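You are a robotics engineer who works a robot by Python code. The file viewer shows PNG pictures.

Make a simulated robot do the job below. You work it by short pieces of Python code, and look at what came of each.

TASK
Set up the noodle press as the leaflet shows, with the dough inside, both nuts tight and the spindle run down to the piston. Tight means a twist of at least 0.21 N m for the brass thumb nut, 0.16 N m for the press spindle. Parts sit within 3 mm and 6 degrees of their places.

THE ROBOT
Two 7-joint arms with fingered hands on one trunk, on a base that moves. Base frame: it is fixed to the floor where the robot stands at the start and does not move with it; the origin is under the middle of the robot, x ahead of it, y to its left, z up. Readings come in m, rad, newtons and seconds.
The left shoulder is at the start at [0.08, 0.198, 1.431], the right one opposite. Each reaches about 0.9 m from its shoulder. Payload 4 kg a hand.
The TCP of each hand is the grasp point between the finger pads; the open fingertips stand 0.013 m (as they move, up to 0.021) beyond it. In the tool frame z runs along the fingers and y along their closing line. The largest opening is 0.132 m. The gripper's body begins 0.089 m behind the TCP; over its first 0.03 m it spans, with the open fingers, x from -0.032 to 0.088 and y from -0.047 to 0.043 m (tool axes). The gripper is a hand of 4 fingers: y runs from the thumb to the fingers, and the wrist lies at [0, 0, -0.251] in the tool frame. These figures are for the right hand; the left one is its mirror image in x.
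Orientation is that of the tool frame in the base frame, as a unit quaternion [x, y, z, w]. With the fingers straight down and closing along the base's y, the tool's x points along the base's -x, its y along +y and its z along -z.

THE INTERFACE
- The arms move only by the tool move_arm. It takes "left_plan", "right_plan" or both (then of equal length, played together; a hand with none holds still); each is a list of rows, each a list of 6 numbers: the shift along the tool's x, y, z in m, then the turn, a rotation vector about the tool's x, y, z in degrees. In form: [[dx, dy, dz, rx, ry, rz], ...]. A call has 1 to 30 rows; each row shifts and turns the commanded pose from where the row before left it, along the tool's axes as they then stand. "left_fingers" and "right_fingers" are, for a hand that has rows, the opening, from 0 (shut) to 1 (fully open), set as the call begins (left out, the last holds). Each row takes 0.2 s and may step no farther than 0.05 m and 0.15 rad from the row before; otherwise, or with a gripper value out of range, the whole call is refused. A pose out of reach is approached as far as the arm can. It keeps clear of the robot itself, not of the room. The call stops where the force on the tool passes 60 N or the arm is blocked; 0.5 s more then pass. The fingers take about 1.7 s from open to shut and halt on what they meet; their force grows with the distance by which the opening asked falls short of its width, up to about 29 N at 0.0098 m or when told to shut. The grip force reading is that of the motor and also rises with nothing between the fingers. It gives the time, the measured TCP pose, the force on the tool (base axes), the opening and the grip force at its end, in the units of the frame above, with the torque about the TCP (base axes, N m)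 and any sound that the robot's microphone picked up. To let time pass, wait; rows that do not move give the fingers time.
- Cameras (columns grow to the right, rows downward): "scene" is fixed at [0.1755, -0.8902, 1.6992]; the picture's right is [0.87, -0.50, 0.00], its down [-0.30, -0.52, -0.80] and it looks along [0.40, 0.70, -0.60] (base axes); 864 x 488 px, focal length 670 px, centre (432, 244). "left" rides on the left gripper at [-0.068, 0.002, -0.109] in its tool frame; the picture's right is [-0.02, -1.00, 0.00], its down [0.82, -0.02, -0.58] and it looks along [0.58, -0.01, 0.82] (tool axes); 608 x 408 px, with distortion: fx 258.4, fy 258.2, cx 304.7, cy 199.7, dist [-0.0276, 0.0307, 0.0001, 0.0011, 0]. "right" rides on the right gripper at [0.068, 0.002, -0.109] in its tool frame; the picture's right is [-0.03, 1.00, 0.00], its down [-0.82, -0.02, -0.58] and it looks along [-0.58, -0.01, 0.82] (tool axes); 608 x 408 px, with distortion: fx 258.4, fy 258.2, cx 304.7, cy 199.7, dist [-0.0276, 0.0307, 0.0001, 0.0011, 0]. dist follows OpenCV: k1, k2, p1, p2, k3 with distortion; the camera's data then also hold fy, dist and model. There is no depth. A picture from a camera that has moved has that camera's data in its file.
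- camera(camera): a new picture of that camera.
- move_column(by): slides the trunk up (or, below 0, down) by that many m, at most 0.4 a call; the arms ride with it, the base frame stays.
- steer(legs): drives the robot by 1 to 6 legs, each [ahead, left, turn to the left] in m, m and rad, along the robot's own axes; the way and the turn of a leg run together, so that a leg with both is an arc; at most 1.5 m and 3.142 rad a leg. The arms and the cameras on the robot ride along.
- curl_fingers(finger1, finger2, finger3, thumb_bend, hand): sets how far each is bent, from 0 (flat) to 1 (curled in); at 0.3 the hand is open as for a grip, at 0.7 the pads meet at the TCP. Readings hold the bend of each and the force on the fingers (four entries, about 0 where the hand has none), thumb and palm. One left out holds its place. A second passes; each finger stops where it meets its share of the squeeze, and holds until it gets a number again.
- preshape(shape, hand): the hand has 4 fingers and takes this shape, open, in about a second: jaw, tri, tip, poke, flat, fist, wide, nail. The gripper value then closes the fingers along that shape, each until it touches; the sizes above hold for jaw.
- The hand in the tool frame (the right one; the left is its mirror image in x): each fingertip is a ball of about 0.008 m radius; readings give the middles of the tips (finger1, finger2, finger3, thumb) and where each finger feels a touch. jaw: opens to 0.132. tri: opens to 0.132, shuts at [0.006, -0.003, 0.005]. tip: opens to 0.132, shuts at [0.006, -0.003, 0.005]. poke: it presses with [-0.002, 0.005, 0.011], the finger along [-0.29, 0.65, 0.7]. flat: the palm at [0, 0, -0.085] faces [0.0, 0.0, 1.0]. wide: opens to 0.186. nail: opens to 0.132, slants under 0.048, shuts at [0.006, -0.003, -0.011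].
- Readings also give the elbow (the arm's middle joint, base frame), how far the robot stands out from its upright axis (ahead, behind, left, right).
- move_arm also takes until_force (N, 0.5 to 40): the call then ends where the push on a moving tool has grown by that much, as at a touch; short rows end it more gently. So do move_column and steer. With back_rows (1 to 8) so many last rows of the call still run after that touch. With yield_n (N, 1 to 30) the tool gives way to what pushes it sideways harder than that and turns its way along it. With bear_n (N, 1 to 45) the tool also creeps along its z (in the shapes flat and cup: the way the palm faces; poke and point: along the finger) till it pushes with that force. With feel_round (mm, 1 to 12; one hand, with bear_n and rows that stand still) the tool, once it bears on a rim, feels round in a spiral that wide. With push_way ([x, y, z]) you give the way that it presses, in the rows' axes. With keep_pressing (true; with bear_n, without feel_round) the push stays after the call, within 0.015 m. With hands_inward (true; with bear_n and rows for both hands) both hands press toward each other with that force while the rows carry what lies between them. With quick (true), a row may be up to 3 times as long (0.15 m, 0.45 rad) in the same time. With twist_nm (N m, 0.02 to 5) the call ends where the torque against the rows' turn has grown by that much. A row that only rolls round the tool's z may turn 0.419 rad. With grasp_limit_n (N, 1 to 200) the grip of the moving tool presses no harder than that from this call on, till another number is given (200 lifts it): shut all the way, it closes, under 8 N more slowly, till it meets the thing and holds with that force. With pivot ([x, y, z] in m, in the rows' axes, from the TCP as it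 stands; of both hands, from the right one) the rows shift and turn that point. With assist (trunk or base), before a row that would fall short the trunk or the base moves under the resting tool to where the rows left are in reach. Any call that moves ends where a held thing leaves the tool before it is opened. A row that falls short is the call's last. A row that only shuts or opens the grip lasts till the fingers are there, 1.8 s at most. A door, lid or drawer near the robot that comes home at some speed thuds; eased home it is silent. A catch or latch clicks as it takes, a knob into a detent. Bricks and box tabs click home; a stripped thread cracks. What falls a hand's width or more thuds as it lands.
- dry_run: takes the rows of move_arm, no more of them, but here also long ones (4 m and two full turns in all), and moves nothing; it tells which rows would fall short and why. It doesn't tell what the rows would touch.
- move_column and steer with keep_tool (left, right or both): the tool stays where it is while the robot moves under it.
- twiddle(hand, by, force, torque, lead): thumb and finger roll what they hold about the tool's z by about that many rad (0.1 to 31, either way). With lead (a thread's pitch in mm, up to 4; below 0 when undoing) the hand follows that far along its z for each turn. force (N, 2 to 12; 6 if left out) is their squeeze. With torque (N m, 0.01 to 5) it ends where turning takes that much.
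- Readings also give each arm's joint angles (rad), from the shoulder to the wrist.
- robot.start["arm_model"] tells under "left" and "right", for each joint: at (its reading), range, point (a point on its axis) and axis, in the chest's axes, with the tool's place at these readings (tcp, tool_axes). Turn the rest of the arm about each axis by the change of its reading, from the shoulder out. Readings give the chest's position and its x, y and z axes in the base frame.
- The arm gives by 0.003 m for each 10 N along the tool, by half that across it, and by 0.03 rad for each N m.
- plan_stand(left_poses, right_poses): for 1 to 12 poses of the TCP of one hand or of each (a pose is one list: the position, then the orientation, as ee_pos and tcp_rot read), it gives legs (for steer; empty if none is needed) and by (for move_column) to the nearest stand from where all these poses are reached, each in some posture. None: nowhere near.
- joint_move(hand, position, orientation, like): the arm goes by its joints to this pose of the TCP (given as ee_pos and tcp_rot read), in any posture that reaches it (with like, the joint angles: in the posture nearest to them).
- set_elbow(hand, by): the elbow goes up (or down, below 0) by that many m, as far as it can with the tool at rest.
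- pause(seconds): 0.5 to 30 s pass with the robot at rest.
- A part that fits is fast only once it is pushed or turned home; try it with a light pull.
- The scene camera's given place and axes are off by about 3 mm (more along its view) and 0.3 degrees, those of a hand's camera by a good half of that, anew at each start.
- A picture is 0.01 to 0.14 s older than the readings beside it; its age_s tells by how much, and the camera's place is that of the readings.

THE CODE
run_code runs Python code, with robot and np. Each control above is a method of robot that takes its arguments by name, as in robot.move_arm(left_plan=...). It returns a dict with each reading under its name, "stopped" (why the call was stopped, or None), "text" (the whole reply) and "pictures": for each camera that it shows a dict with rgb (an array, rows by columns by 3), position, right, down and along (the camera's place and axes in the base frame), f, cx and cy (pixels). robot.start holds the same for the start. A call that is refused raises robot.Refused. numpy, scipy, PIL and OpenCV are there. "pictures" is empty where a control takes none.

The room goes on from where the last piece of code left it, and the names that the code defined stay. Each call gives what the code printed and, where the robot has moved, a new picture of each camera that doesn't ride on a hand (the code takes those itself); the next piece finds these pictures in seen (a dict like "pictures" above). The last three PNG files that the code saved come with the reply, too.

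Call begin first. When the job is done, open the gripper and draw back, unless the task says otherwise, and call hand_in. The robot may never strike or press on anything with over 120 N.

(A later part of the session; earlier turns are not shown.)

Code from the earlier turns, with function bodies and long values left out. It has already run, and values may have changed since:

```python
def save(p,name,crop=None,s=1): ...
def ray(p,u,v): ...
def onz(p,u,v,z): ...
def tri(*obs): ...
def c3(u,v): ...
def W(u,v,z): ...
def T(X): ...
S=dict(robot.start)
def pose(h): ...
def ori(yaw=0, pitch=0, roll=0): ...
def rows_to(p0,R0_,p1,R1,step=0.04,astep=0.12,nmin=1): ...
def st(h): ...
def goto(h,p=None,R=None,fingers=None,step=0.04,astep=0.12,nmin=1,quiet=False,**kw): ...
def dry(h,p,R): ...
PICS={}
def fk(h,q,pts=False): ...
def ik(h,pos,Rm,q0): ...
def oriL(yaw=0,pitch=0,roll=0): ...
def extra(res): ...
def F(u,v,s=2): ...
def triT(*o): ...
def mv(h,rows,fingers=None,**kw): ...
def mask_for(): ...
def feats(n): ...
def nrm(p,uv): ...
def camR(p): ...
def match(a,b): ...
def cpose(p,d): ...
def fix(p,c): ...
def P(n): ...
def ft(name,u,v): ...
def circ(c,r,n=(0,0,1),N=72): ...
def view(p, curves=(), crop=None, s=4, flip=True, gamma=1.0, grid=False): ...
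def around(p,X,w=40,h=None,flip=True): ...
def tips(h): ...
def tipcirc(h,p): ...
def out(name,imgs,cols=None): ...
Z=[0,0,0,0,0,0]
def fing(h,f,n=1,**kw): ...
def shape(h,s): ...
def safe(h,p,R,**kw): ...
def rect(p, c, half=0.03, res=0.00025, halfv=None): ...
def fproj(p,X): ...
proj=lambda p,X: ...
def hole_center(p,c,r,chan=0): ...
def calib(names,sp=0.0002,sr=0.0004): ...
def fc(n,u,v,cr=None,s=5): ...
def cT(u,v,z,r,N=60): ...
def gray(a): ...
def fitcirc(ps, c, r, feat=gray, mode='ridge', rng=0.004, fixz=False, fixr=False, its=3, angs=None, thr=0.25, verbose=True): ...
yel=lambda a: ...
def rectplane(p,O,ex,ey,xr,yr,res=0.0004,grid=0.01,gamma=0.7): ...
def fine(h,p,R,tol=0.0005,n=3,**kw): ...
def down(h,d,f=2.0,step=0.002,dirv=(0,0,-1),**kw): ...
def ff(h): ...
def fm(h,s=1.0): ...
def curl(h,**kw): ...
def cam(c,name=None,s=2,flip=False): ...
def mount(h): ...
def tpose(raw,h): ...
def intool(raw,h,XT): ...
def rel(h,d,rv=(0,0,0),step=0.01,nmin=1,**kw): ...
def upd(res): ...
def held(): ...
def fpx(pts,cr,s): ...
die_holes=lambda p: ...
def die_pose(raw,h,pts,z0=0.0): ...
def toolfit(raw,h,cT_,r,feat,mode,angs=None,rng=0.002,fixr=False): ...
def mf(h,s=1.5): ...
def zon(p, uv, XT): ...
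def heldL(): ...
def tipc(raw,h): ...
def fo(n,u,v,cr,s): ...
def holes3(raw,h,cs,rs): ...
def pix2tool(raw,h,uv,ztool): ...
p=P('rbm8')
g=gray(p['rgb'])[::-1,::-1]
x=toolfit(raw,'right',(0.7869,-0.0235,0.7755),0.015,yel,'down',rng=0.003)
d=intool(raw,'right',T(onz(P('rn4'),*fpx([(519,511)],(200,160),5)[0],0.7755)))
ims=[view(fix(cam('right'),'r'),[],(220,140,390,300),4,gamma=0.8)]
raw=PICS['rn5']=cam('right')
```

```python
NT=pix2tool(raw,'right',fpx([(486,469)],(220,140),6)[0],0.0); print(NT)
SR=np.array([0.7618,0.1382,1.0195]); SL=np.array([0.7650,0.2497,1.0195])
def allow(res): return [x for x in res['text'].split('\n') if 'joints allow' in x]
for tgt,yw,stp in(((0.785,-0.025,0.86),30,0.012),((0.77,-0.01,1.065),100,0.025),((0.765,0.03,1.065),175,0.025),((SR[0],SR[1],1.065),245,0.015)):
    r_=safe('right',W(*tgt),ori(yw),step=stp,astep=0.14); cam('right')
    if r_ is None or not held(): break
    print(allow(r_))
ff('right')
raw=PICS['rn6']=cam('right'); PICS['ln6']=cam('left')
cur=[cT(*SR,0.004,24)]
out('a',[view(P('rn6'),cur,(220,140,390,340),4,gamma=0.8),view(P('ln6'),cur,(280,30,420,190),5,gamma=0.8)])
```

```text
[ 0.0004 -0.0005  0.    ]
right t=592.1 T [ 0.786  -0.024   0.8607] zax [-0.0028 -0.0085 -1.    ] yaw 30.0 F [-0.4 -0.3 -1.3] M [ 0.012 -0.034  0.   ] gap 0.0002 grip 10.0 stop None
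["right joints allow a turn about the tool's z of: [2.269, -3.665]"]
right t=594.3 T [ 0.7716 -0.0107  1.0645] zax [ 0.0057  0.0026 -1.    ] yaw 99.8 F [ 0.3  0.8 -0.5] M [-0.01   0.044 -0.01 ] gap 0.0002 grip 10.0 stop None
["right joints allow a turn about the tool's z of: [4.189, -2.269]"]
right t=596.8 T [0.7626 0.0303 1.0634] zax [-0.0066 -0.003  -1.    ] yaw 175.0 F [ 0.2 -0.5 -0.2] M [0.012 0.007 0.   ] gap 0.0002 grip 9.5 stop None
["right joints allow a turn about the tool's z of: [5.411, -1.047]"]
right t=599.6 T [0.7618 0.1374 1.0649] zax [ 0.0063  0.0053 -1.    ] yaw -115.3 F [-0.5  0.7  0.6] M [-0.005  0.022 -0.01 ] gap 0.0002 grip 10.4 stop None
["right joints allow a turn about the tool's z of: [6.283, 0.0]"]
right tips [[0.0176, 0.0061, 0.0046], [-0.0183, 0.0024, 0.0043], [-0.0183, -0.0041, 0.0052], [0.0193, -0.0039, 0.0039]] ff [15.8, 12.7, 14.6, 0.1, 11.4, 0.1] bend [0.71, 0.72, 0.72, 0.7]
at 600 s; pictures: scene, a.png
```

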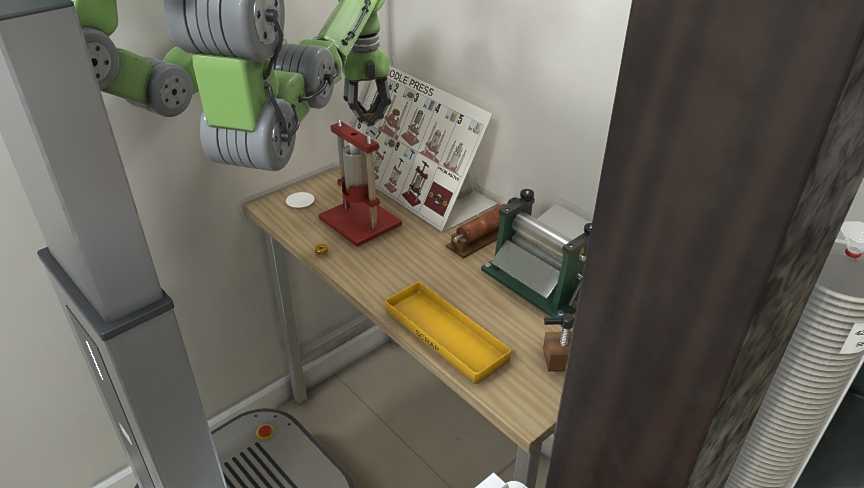

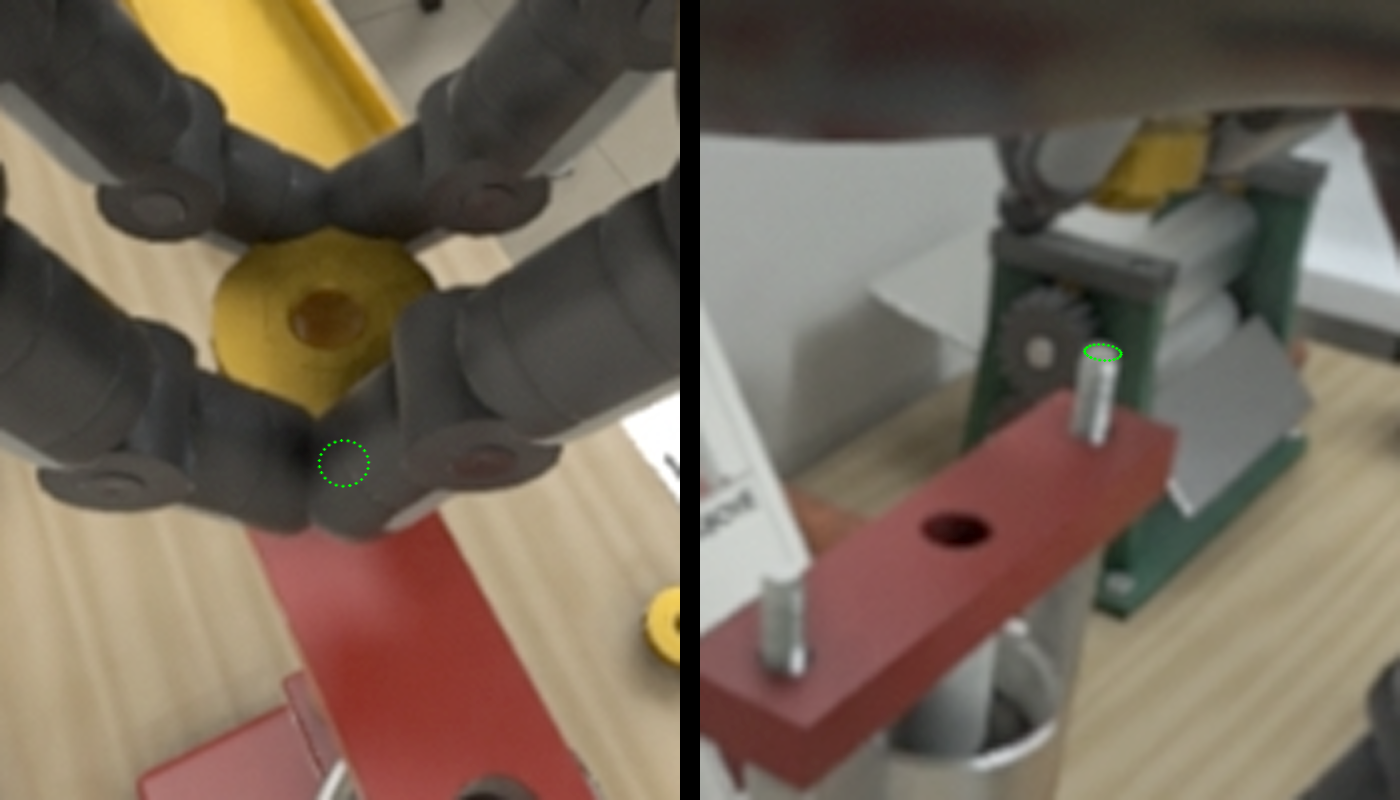

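```python
def level(h,raws):
    # tilt correction (rotvec in tool axes, deg) from picture poses
    zs=np.mean([tpose(r_,h)[1].inv().apply([0,0,-1]) for r_ in raws],0)
    rv=np.degrees(np.cross([0,0,1],zs)); return rv
print('tilt',level('right',[PICS['rn6']]))
rel('right',[0,0,-0.045],step=0.01)
raw=PICS['rn7']=cam('right'); print('tilt',level('right',[raw]),intool(raw,'right',SR))
out('a',[view(P('rn7'),cur,(240,240,380,380),6,gamma=0.8)]); ff('right')
```

```text
tilt [ 0.2548 -0.4446  0.    ]
right t=601.1 T [0.7615 0.1369 1.1122] zax [ 0.  0. -1.] yaw -115.1 F [-0.7  0.7 -0.1] M [0.024 0.015 0.   ] gap 0.0002 grip 9.5 stop None
tilt [ 0.0608  0.0419 -0.    ] [ 0.0014 -0.0029  0.0926]
right tips [[0.0178, 0.005, 0.0051], [-0.0183, 0.0024, 0.0043], [-0.0183, -0.0041, 0.0052], [0.0193, -0.0039, 0.0039]] ff [16.3, 13.1, 15.0, 0.1, 11.6, 0.0] bend [0.71, 0.72, 0.72, 0.7]
at 601 s; pictures: scene, a.png
```

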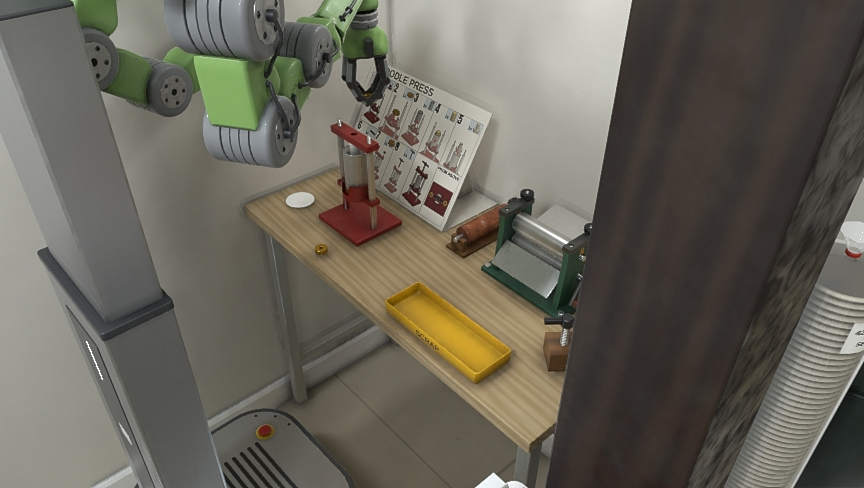

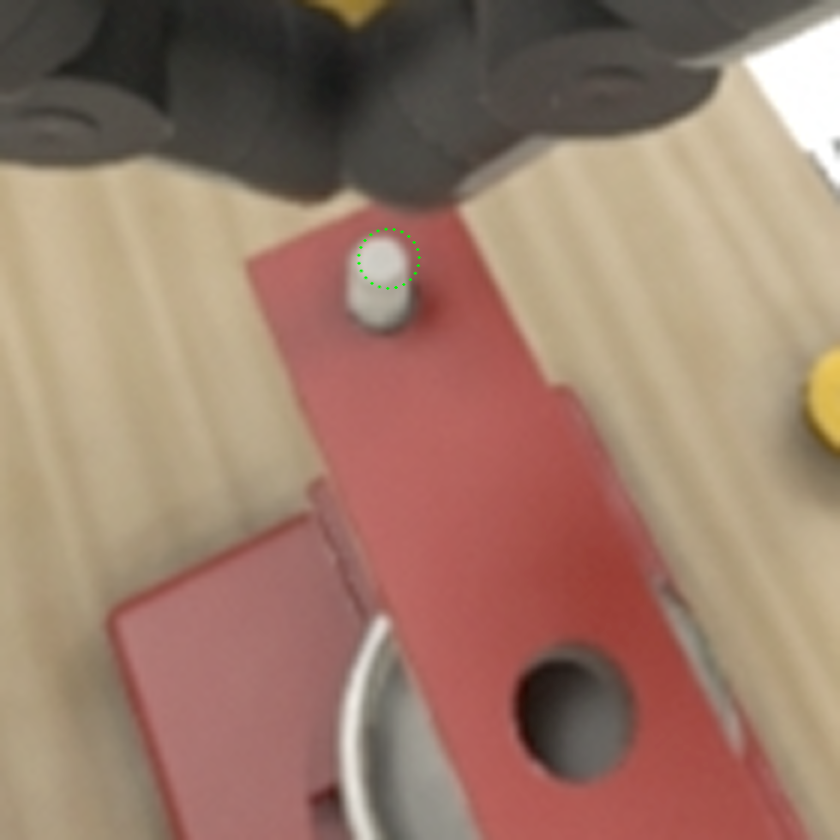

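```python
s=pix2tool(raw,'right',fpx([(382,260)],(240,240),6)[0],0.0926); print(s)
NT=pix2tool(PICS['rn6'],'right',fpx([(328,315)],(220,140),4)[0],0.0); print(NT)
rel('right',[s[0]-NT[0]*0.5,s[1]-NT[1]*0.5,0])
res=down('right',0.074,3.0,0.004)
raw=PICS['rn8']=cam('right'); PICS['ln8']=cam('left'); print(intool(raw,'right',SR),level('right',[raw]))
p0,R=tpose(raw,'right')
cur=[cT(*SR,0.004,24),circ(p0+R.apply([0,0,0.0135]),0.009),circ(p0,0.015)]
out('a',[view(P('ln8'),cur,(320,45,400,125),9,gamma=0.7),view(P('ln8'),[],(320,45,400,125),9,gamma=0.7)])
```

```text
[ 0.0016 -0.0021  0.0926]
[ 0.0008 -0.0009  0.    ]
right t=601.7 T [0.7605 0.1384 1.1113] zax [-0.0009 -0.0027 -1.    ] yaw -115.1 F [ 0.7  0.4 -0.2] M [-0.012 -0.007 -0.02 ] gap 0.0002 grip 10.3 stop None
right t=605.9 T [0.7614 0.1395 1.0371] zax [-0.0018 -0.0009 -1.    ] yaw -115.1 F [-0.8 -0.5 -0.9] M [ 0.032  0.003 -0.04 ] gap 0.0002 grip 10.7 stop None
[-0.001  -0.0002  0.0169] [ 0.0772  0.025  -0.    ]
at 606 s; pictures: scene, a.png
```

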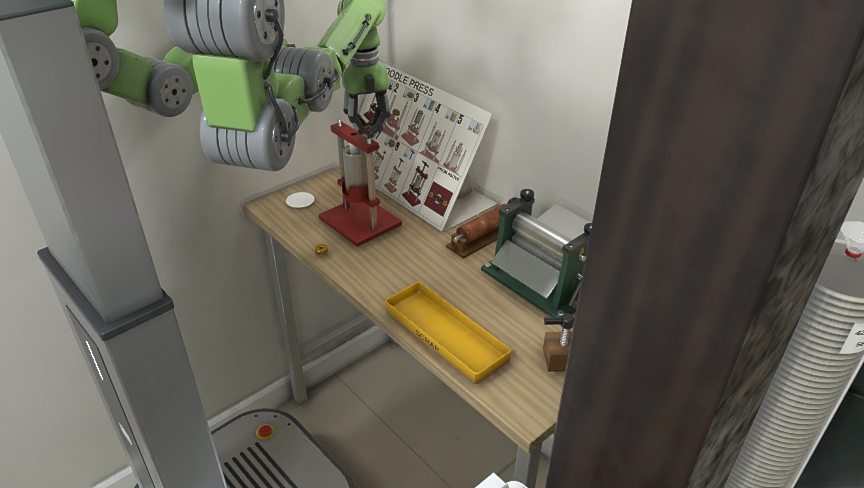

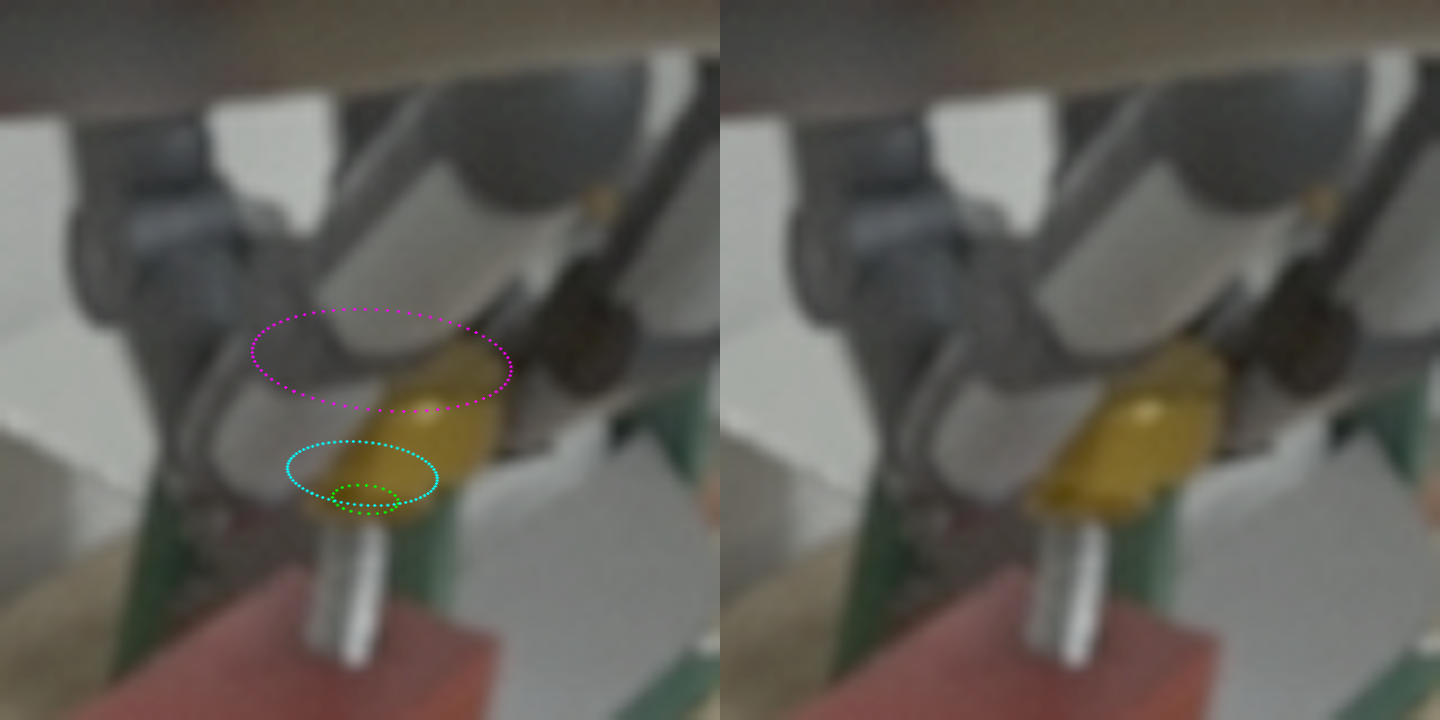

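```python
res=down('right',0.008,2.0,0.0005); 
res=mv('right',[Z]*4,bear_n=3); st('right'); print(extra(res),T(S['right_mean force']))
raw=PICS['rn9']=cam('right'); PICS['ln9']=cam('left'); print(intool(raw,'right',SR))
out('a',[view(P('ln9'),[],(320,45,400,125),9,gamma=0.7),view(P('rn9'),[],(240,160,370,280),6,gamma=0.7)]); ff('right')
```

```text
>> ["stopped in row 10 (right hand): the force on the tool changed by as much as was asked; the commanded pose now lies on the row's line, as far along as the tool got"]
right t=608.5 T [0.7609 0.1399 1.0348] zax [-0.0018 -0.0009 -1.    ] yaw -115.1 F [-0.1  0.4  1. ] M [ 0.01  -0.002  0.05 ] gap 0.0002 grip 10.3 stop stopped in row 10 (right hand): the force on the tool changed by as much as was asked; the commanded pose now lies on the row's line, as far along as the tool got
right t=609.5 T [0.7605 0.1388 1.0337] zax [ 0.  0. -1.] yaw -115.1 F [ 0.9 -0.9  1. ] M [-0.034 -0.012  0.02 ] gap 0.0002 grip 10.3 stop None
["right joints allow a turn about the tool's z of: [6.283, -0.175]", 'stops so far: 1'] [ 0.0634 -0.2929  0.74  ]
[-0.0009 -0.0005  0.0139]
right tips [[0.0178, 0.005, 0.0051], [-0.0179, 0.0017, 0.0039], [-0.0183, -0.0041, 0.0052], [0.0193, -0.0039, 0.0039]] ff [17.7, 14.2, 16.3, 0.0, 11.9, 0.1] bend [0.71, 0.73, 0.72, 0.7]
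at 610 s; pictures: scene, a.png
```

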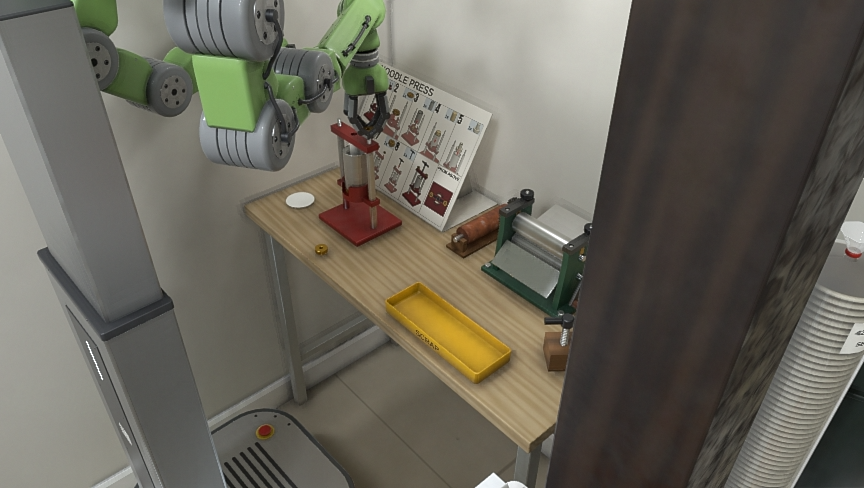

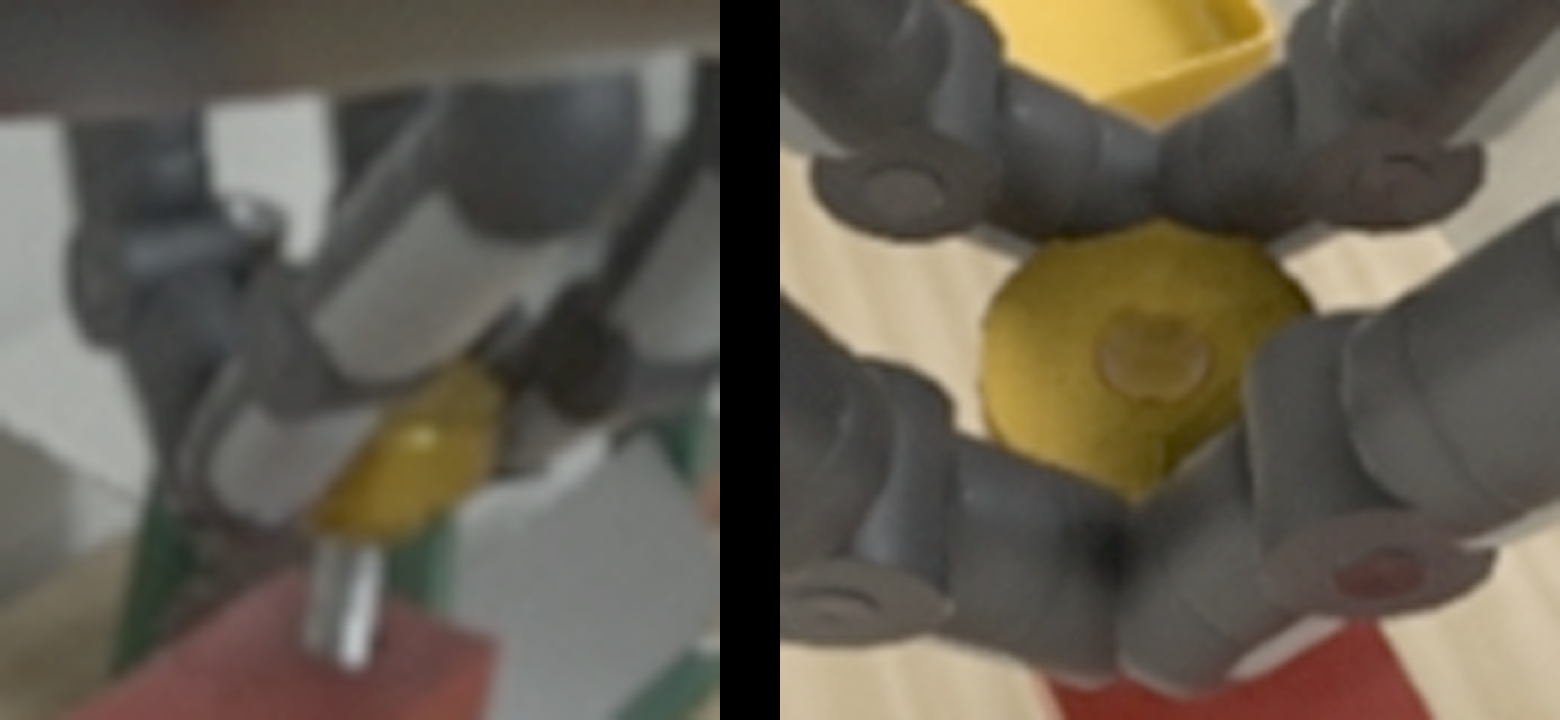

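```python
res=mv('right',[Z]*8,bear_n=5); st('right'); print(T(S['right_mean force']))
f=mf('right',1); print(pose('right')[1].inv().apply(W(*f)))
raw=cam('right'); print(intool(raw,'right',SR))
out('a',[view(fix(cam('left'),'l'),[],(320,45,400,125),9,gamma=0.7),view(fix(raw,'r'),[],(240,160,370,280),6,gamma=0.7)]); ff('right')
```

```text
right t=611.5 T [0.7614 0.1376 1.0302] zax [-0.0009 -0.0027 -1.    ] yaw -115.2 F [-0.3 -2.   0.8] M [-0.029  0.007 -0.02 ] gap 0.0002 grip 10.0 stop None
[-0.062  -1.9288  3.38  ]
mean F(T) [ 1.4  -2.22 -0.31] M [-0.002 -0.01  -0.01 ]
[-1.4105  2.2114  0.3152]
[ 0.0004 -0.0006  0.0134]
right tips [[0.0181, 0.0054, 0.0048], [-0.018, 0.0019, 0.0033], [-0.0183, -0.0041, 0.0052], [0.0193, -0.0039, 0.0039]] ff [18.3, 15.5, 16.8, 0.1, 11.9, 0.0] bend [0.71, 0.73, 0.72, 0.7]
at 612 s; pictures: scene, a.png
```

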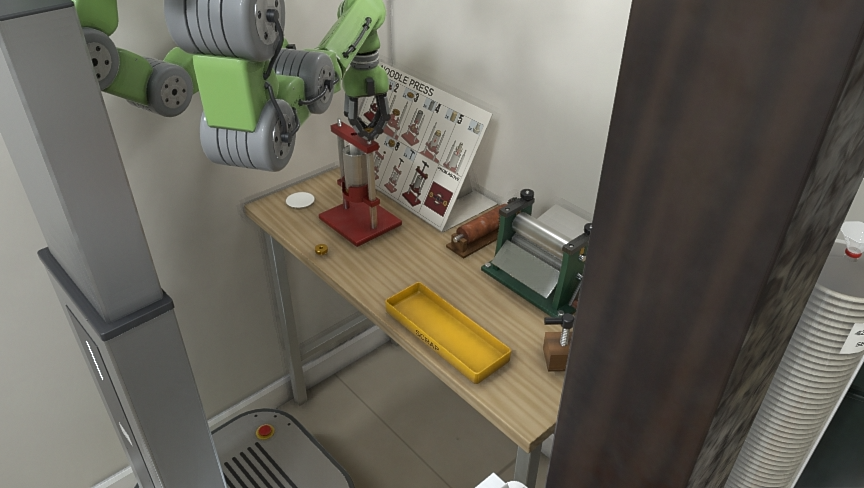

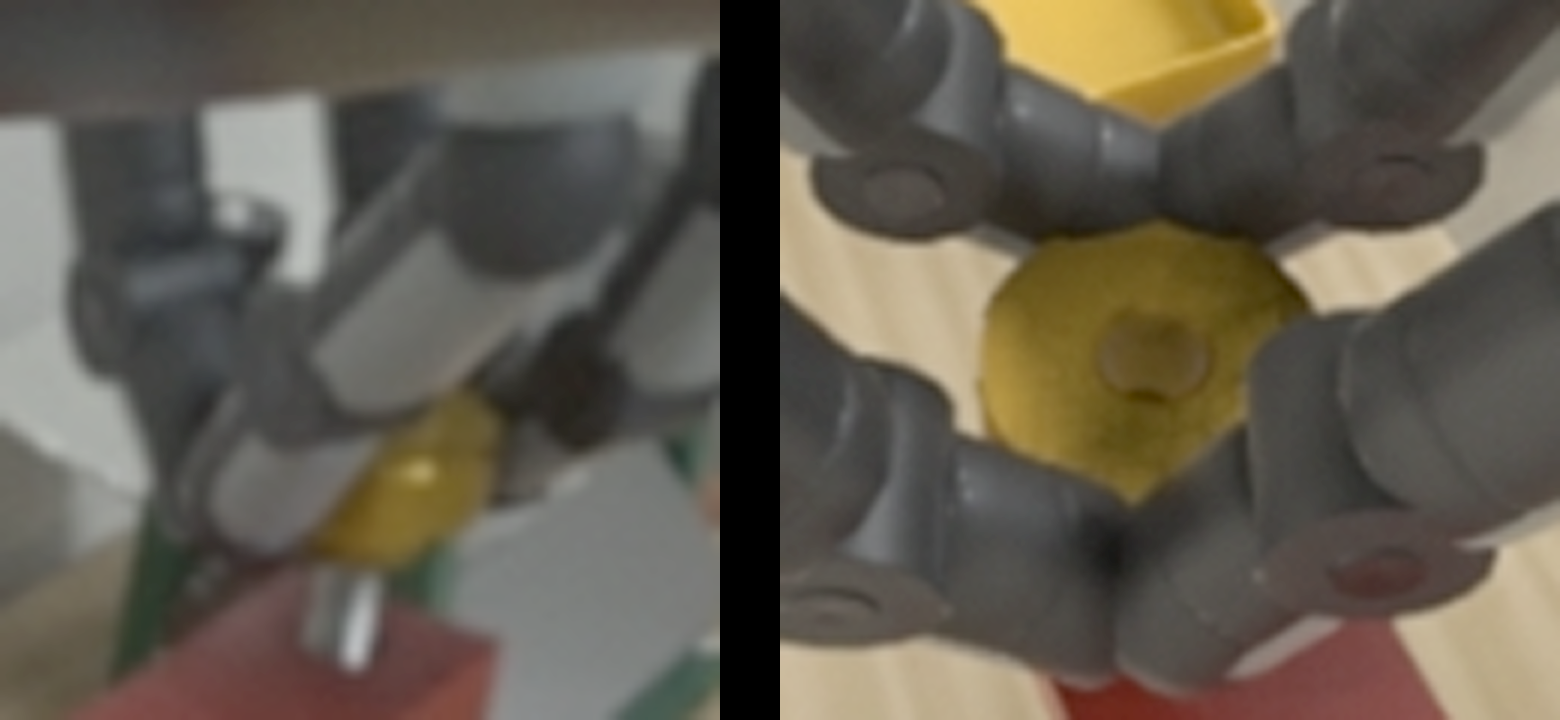

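```python
import inspect
st('right'); ff('right')
PICS['r_a']=cam('right','ra'); PICS['l_a']=cam('left','la')
out('v.png',[view(P('l_a'),[],(240,30,420,200),5),view(P('l_a'),[],(320,35,400,125),9)],2)
print(S.keys())
```

```text
right t=612.5 T [0.7612 0.1376 1.0304] zax [ 0.0009 -0.0018 -1.    ] yaw -115.2 F [ 1.3 -2.7 -0.5] M [-0.002 -0.01  -0.01 ] gap 0.0002 grip 10.2 stop None
right tips [[0.0181, 0.0054, 0.0048], [-0.018, 0.0019, 0.0033], [-0.0183, -0.0041, 0.0052], [0.0193, -0.0039, 0.0039]] ff [18.3, 15.5, 16.8, 0.1, 11.9, 0.0] bend [0.71, 0.73, 0.72, 0.7]
dict_keys(['stopped', 'text', 'time', 'left_ee_pos', 'left_tcp_rot', 'left_wrist_force', 'left_moment', 'left_finger_gap', 'left_grip_force', 'left_shape', 'left_bend', 'left_finger forces', 'left_fingertips', 'left_joint angles', 'left_elbow', 'right_ee_pos', 'right_tcp_rot', 'right_wrist_force', 'right_moment', 'right_finger_gap', 'right_grip_force', 'right_shape', 'right_bend', 'right_finger forces', 'right_fingertips', 'right_joint angles', 'right_elbow', 'trunk travel left (down, up)', 'robot x, y, heading', 'stands out', 'chest position', 'chest axes', 'pictures', 'arm_model', 'left hand out of reach, approached as far as the arm can', "left joints allow a turn about the tool's z of", 'right hand out of reach, approached as far as the arm can', "right joints allow a turn about the tool's z of", 'stops so far', 'stopped in row 4 (left hand)', 'left_mean force', 'right_mean force', 'the left upper arm leant on something, up to 19 N', 'stopped in row 15 (right hand)', 'right_touch', 'stopped in row 11 (right hand)', 'stopped in row 8 (right hand)', 'stopped in row 10 (right hand)', 'stopped in row 3 (right hand)', 'left_touch', 'stopped in row 17 (right hand)', 'stopped in row 6 (right hand)', 'stopped in row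 22 (right hand)', 'stopped in row 28 (left hand)', 'stopped in row 18 (left hand)', 'stopped in row 13 (right hand)', 'stopped in row 23 (right hand)', 'stopped in row 12 (right hand)', 'stopped in row 7 (right hand)'])
at 612 s; pictures: ra.png, la.png, v.png.png
```

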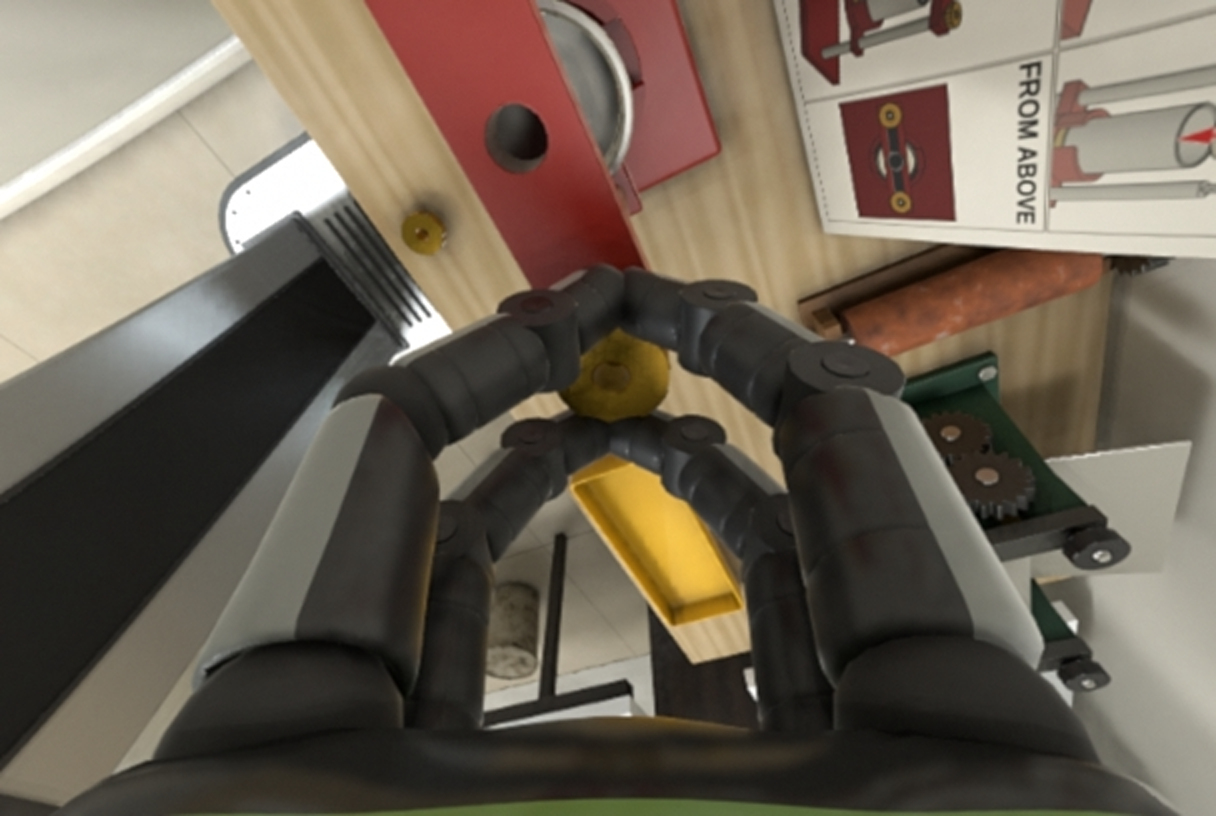

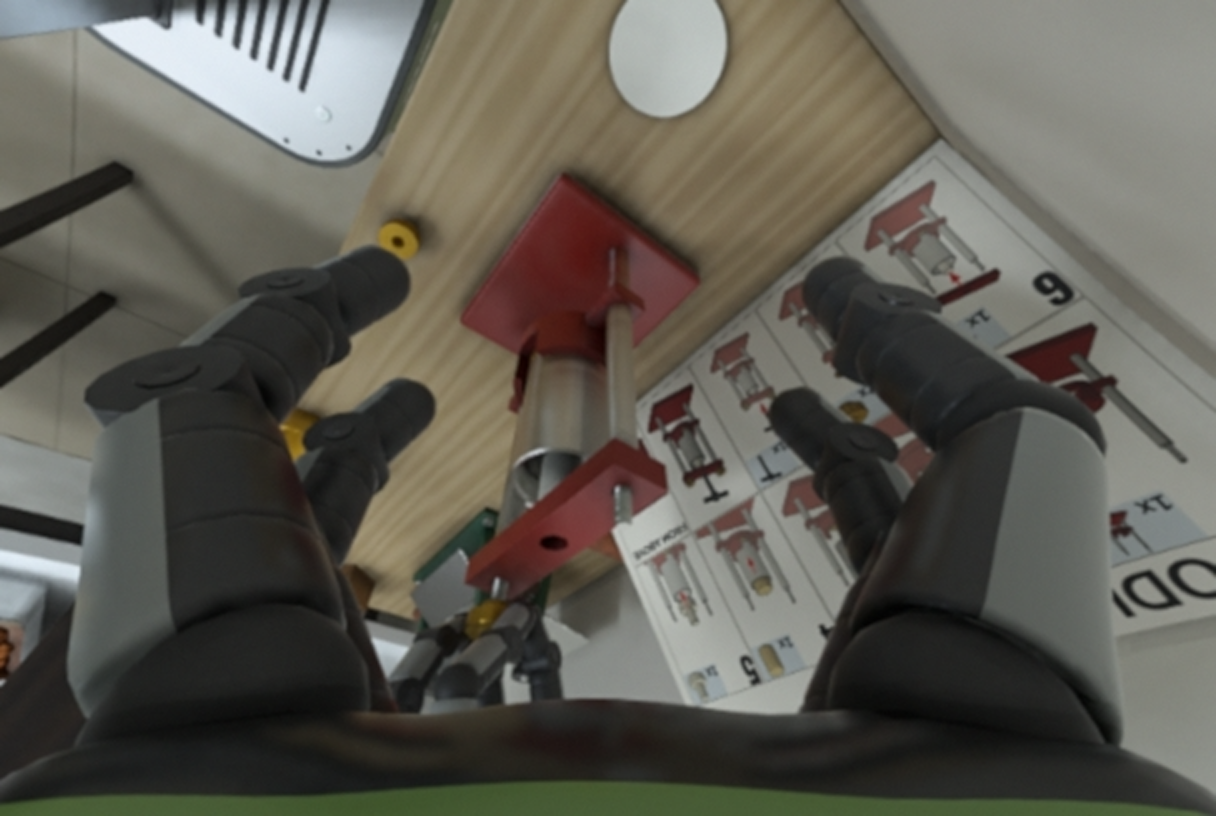

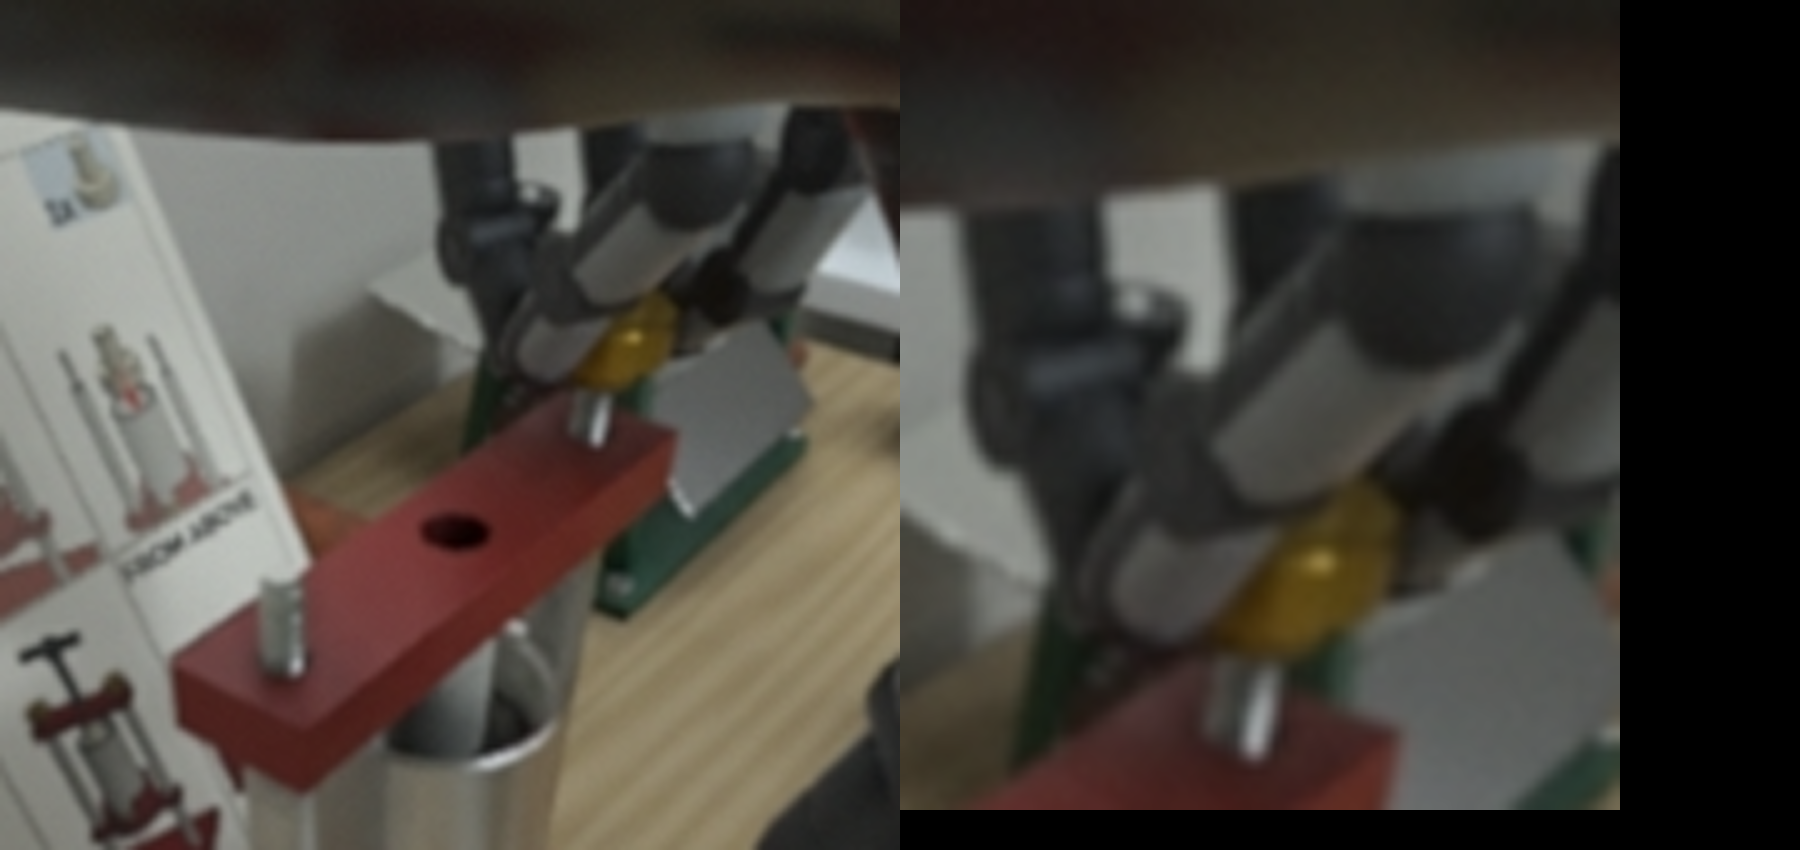

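```python
def turn(h,deg,stepdeg=15,piv=None,**kw):
    n=int(np.ceil(abs(deg)/stepdeg))
    rows=[[0,0,0,0,0,deg/n]]*n
    if piv is not None: kw['pivot']=list(piv)
    return mv(h,rows,None,**kw)
r=turn('right',90,15,piv=(0.0003,-0.0003,0.0),bear_n=3,twist_nm=0.15)
st('right'); ff('right'); print(r['text'][:900])
print(mf('right',1.0))
```

```text
right t=614.3 T [0.7606 0.1398 1.0257] zax [-0.0018  0.007  -1.    ] yaw 154.9 F [ 1.7 -1.4 -1.2] M [-0.049  0.012  0.01 ] gap 0.0002 grip 10.1 stop None
right tips [[0.0174, 0.0049, 0.0052], [-0.018, 0.0019, 0.0033], [-0.0183, -0.0041, 0.0052], [0.0193, -0.0039, 0.0039]] ff [19.3, 14.2, 16.1, 0.0, 12.4, 0.0] bend [0.71, 0.73, 0.72, 0.7]
time: 614.3
left_ee_pos: [0.5942, 0.4898, 1.0472]
left_tcp_rot: [0.933, -0.353, 0.066, 0.024]
left_wrist_force: [0.1, -0.9, 0.6]
left_moment: [0.02, -0.02, 0.0]
left_finger_gap: 0.0908
left_grip_force: 0.0
left_shape: jaw
left_bend: [0.42, 0.42, 0.42, 0.43]
left_finger forces: [0.1, 0.1, 0.0, 0.1, 0.0, 0.0]
left_fingertips: [[-0.0184, 0.0539, 0.0054], [0.0181, 0.0542, 0.0046], [0.018, -0.0538, 0.0049], [-0.0195, -0.0546, 0.0061]]
left_joint angles: [0.278, -0.62, 1.339, 1.311, 1.213, -2.606, -1.677]
left_elbow: [0.3119, 0.3688, 1.1953]
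right_ee_pos: [0.7069, 0.3135, 1.0257]
right_tcp_rot: [0.995, -0.101, -0.002, -0.003]
right_wrist_force: [2.0, -1.0, -1.2]
right_moment: [-0.05, 0.0, 0.01]
right_finger_gap: 0.0002
right_grip_force: 10.1
right_shape: jaw
right_bend: [0.71, 0.73, 0.72, 0.7]
right_finger forces: [19.3, 14.2, 16.1, 0.0, 12.4, 0.0]
right_fingertips: [[0.0174, 0.0049, 0.0052], 
mean F(T) [ 1.35 -2.33 -0.17] M [ 0.007 -0.012  0.01 ]
[ 1.3534 -2.3303 -0.17  ]
at 615 s; pictures: scene
```

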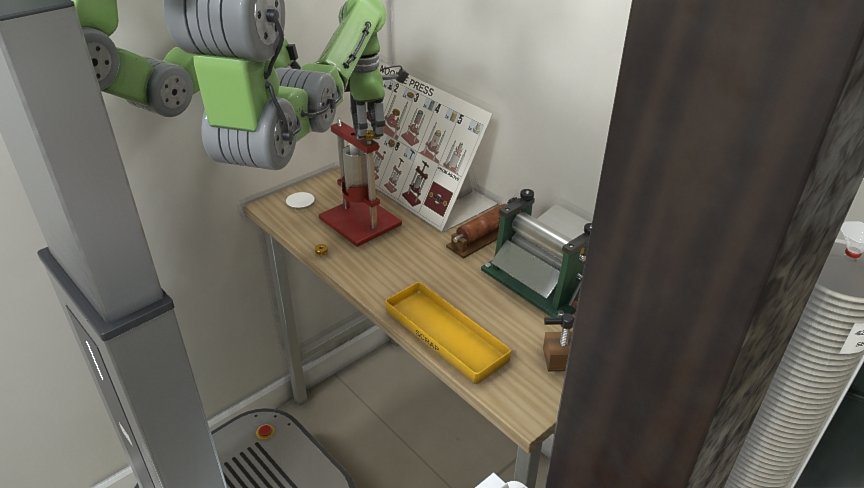

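```python
PICS['r_b']=cam('right'); PICS['l_b']=cam('left')
out('v',[view(P('l_a'),[],(320,35,400,125),8),view(P('l_b'),[],(320,35,400,125),8)],2)
out('w',[view(P('r_a'),[],(240,160,370,280),6),view(P('r_b'),[],(240,160,370,280),6)],2)
st('right')
```

```text
right t=615.3 T [0.7607 0.1399 1.0256] zax [-0.0031  0.0032 -1.    ] yaw 155.0 F [ 0.4 -2.3 -0.4] M [ 0.007 -0.012  0.01 ] gap 0.0002 grip 10.5 stop None
at 615 s; pictures: v.png, w.png
```

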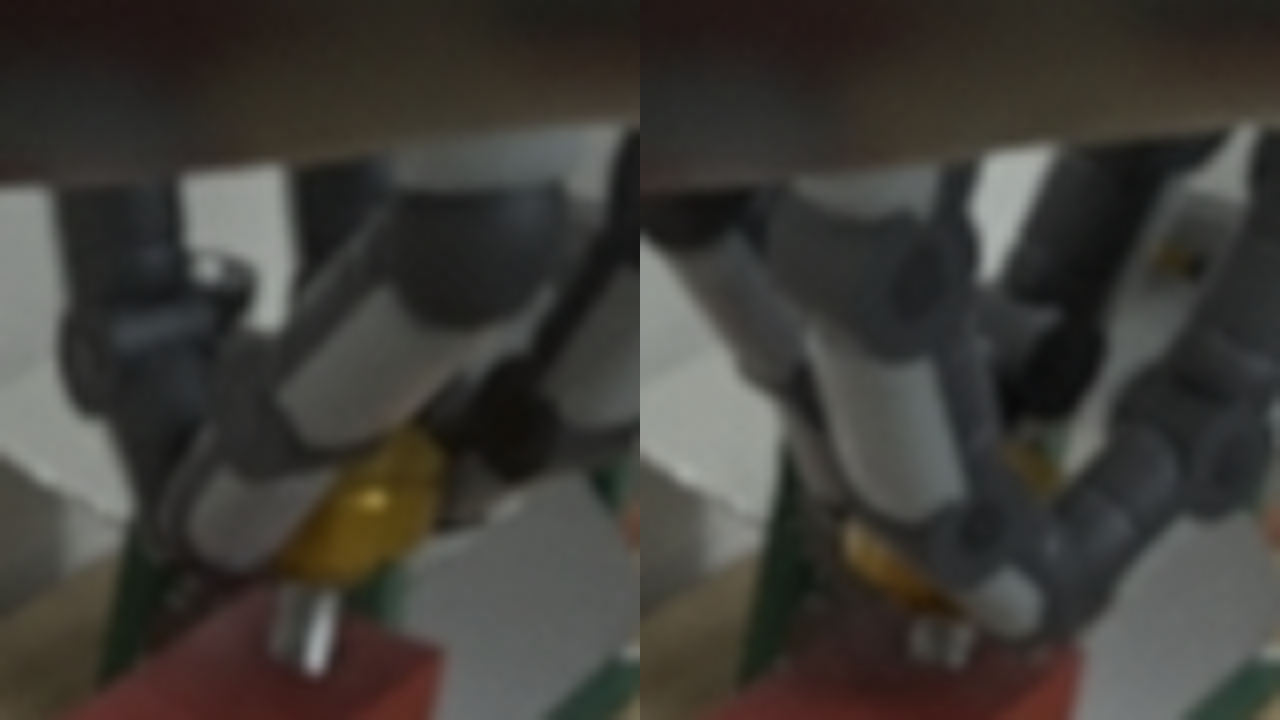

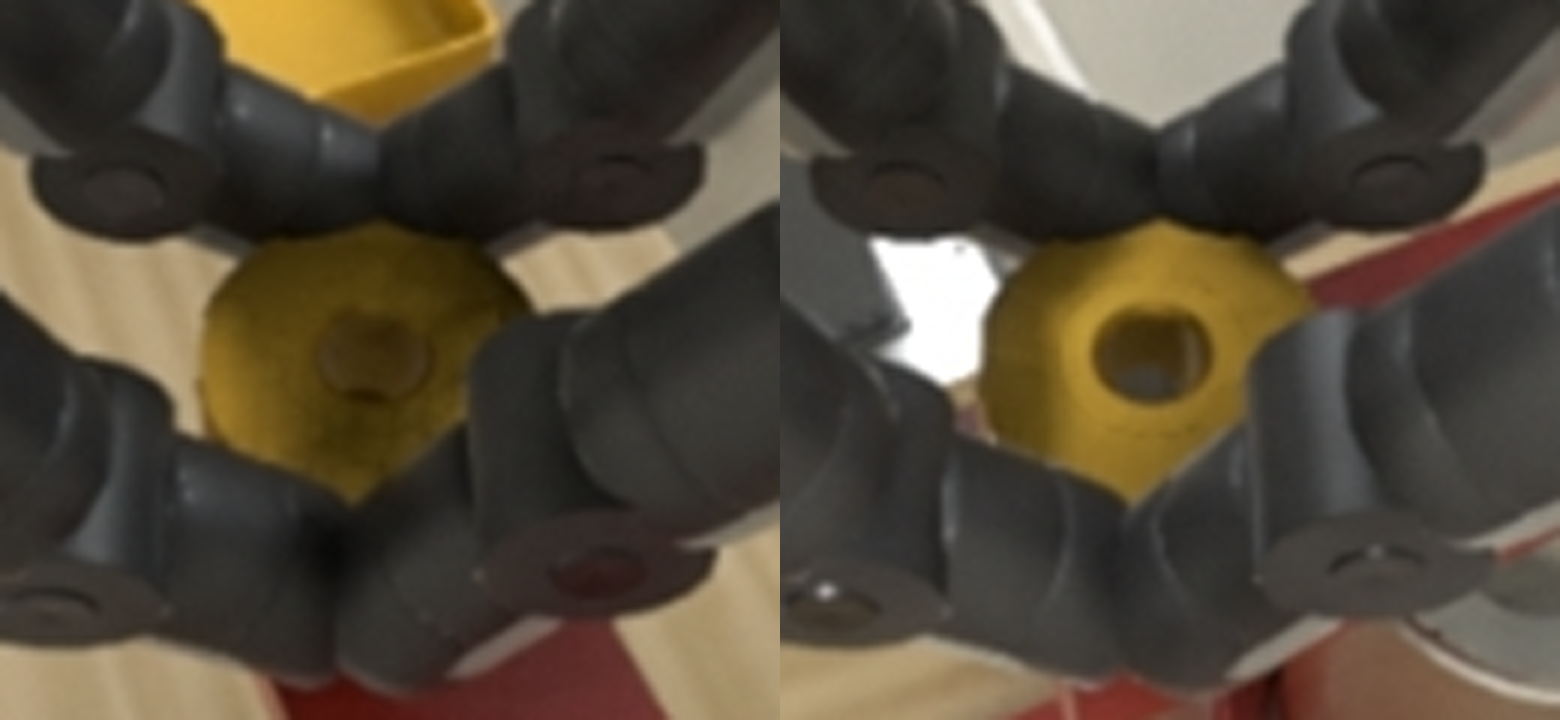

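```python
r=mv('right',[Z]*5,None,bear_n=3)
st('right'); print(extra(r))
r=turn('right',90,15,piv=(0.0003,-0.0003,0.0),bear_n=3,twist_nm=0.15)
st('right'); ff('right'); print(extra(r))
mf('right',1.0)
```

```text
right t=616.5 T [0.7603 0.1382 1.0215] zax [ 0.0013  0.0038 -1.    ] yaw 154.9 F [ 1.7 -2.8  3.2] M [-0.067 -0.066  0.   ] gap 0.0002 grip 9.4 stop None
["right joints allow a turn about the tool's z of: [4.712, -1.745]", 'stops so far: 1']
right t=618.4 T [0.7602 0.1401 1.0213] zax [ 0.0019  0.0053 -1.    ] yaw 64.7 F [ 0.5 -2.6  0.9] M [-0.068  0.016  0.04 ] gap 0.0002 grip 9.5 stop None
right tips [[0.0176, 0.0051, 0.0045], [-0.018, 0.0019, 0.0033], [-0.0178, -0.0028, 0.0053], [0.0204, -0.0008, 0.0042]] ff [21.1, 14.8, 18.4, 0.1, 13.5, 0.0] bend [0.71, 0.73, 0.72, 0.71]
["right joints allow a turn about the tool's z of: [3.142, -3.316]", 'stops so far: 1']
mean F(T) [ 0.33 -2.92  1.56] M [-0.03   0.048  0.03 ]
at 619 s; pictures: scene
```

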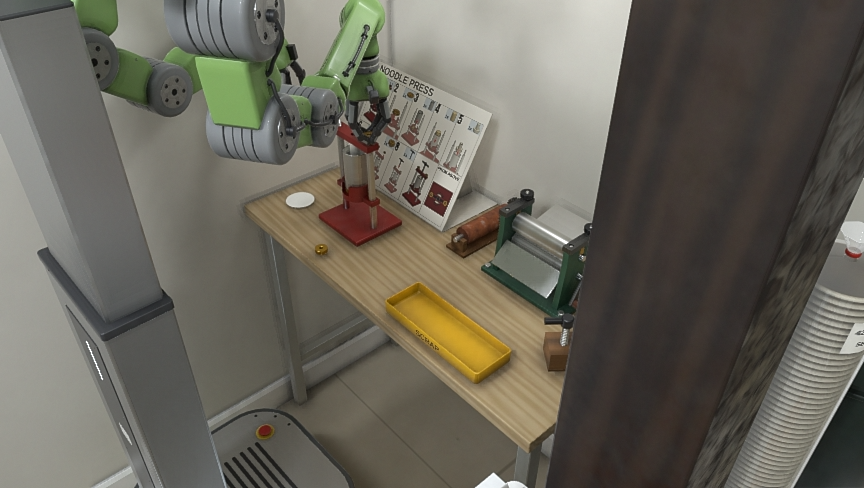

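```python
def shiftT(h,dT,**kw):
    p,R=pose(h)
    d=W(*dT)-W(0,0,0)
    Rm=R.as_matrix() if hasattr(R,'as_matrix') else R
    dt=Rm.T@d
    return mv(h,[[dt[0],dt[1],dt[2],0,0,0],Z],None,**kw)
shiftT('right',(0,-0.0005,0))
mf('right',0.8)
for k in range(2):
    r=turn('right',85,15,piv=(0.0003,-0.0003,0.0),bear_n=3,twist_nm=0.15)
    st('right'); ff('right'); print(extra(r))
    mf('right',0.8)
PICS['r_c']=cam('right'); PICS['l_c']=cam('left')
out('v',[view(P('l_c'),[],(320,35,400,125),8),view(P('r_c'),[],(240,160,370,280),6)],2)
```

```text
mean F(T) [ 0.05 -2.85  1.83] M [-0.064  0.077  0.01 ]
right t=622.3 T [0.7629 0.1386 1.022 ] zax [ 0.0025  0.0013 -1.    ] yaw -20.4 F [ 4.1 -1.   0.7] M [-0.008  0.053  0.01 ] gap 0.0002 grip 10.0 stop None
right tips [[0.0176, 0.0051, 0.0045], [-0.018, 0.0019, 0.0033], [-0.0185, -0.0038, 0.0051], [0.0204, -0.0008, 0.0042]] ff [21.1, 17.5, 20.0, 0.0, 12.7, 0.0] bend [0.71, 0.73, 0.72, 0.71]
["right joints allow a turn about the tool's z of: [1.745, -4.712]", 'stops so far: 1']
mean F(T) [ 3.41 -0.98  1.72] M [-0.017  0.014  0.02 ]
right t=624.8 T [0.7617 0.1379 1.0213] zax [-0.002   0.0034 -1.    ] yaw -105.4 F [ 0.9 -3.3  3.2] M [-0.007 -0.029  0.03 ] gap 0.0002 grip 10.0 stop None
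right tips [[0.0176, 0.0051, 0.0045], [-0.018, 0.0019, 0.0033], [-0.0184, -0.0033, 0.0049], [0.0204, -0.0008, 0.0042]] ff [21.8, 17.7, 19.6, 0.1, 12.9, 0.0] bend [0.71, 0.73, 0.72, 0.71]
["right joints allow a turn about the tool's z of: [0.175, -6.283]", 'stops so far: 1']
mean F(T) [ 1.31 -3.19  2.89] M [-0.005 -0.019  0.   ]
at 626 s; pictures: scene, v.png
```

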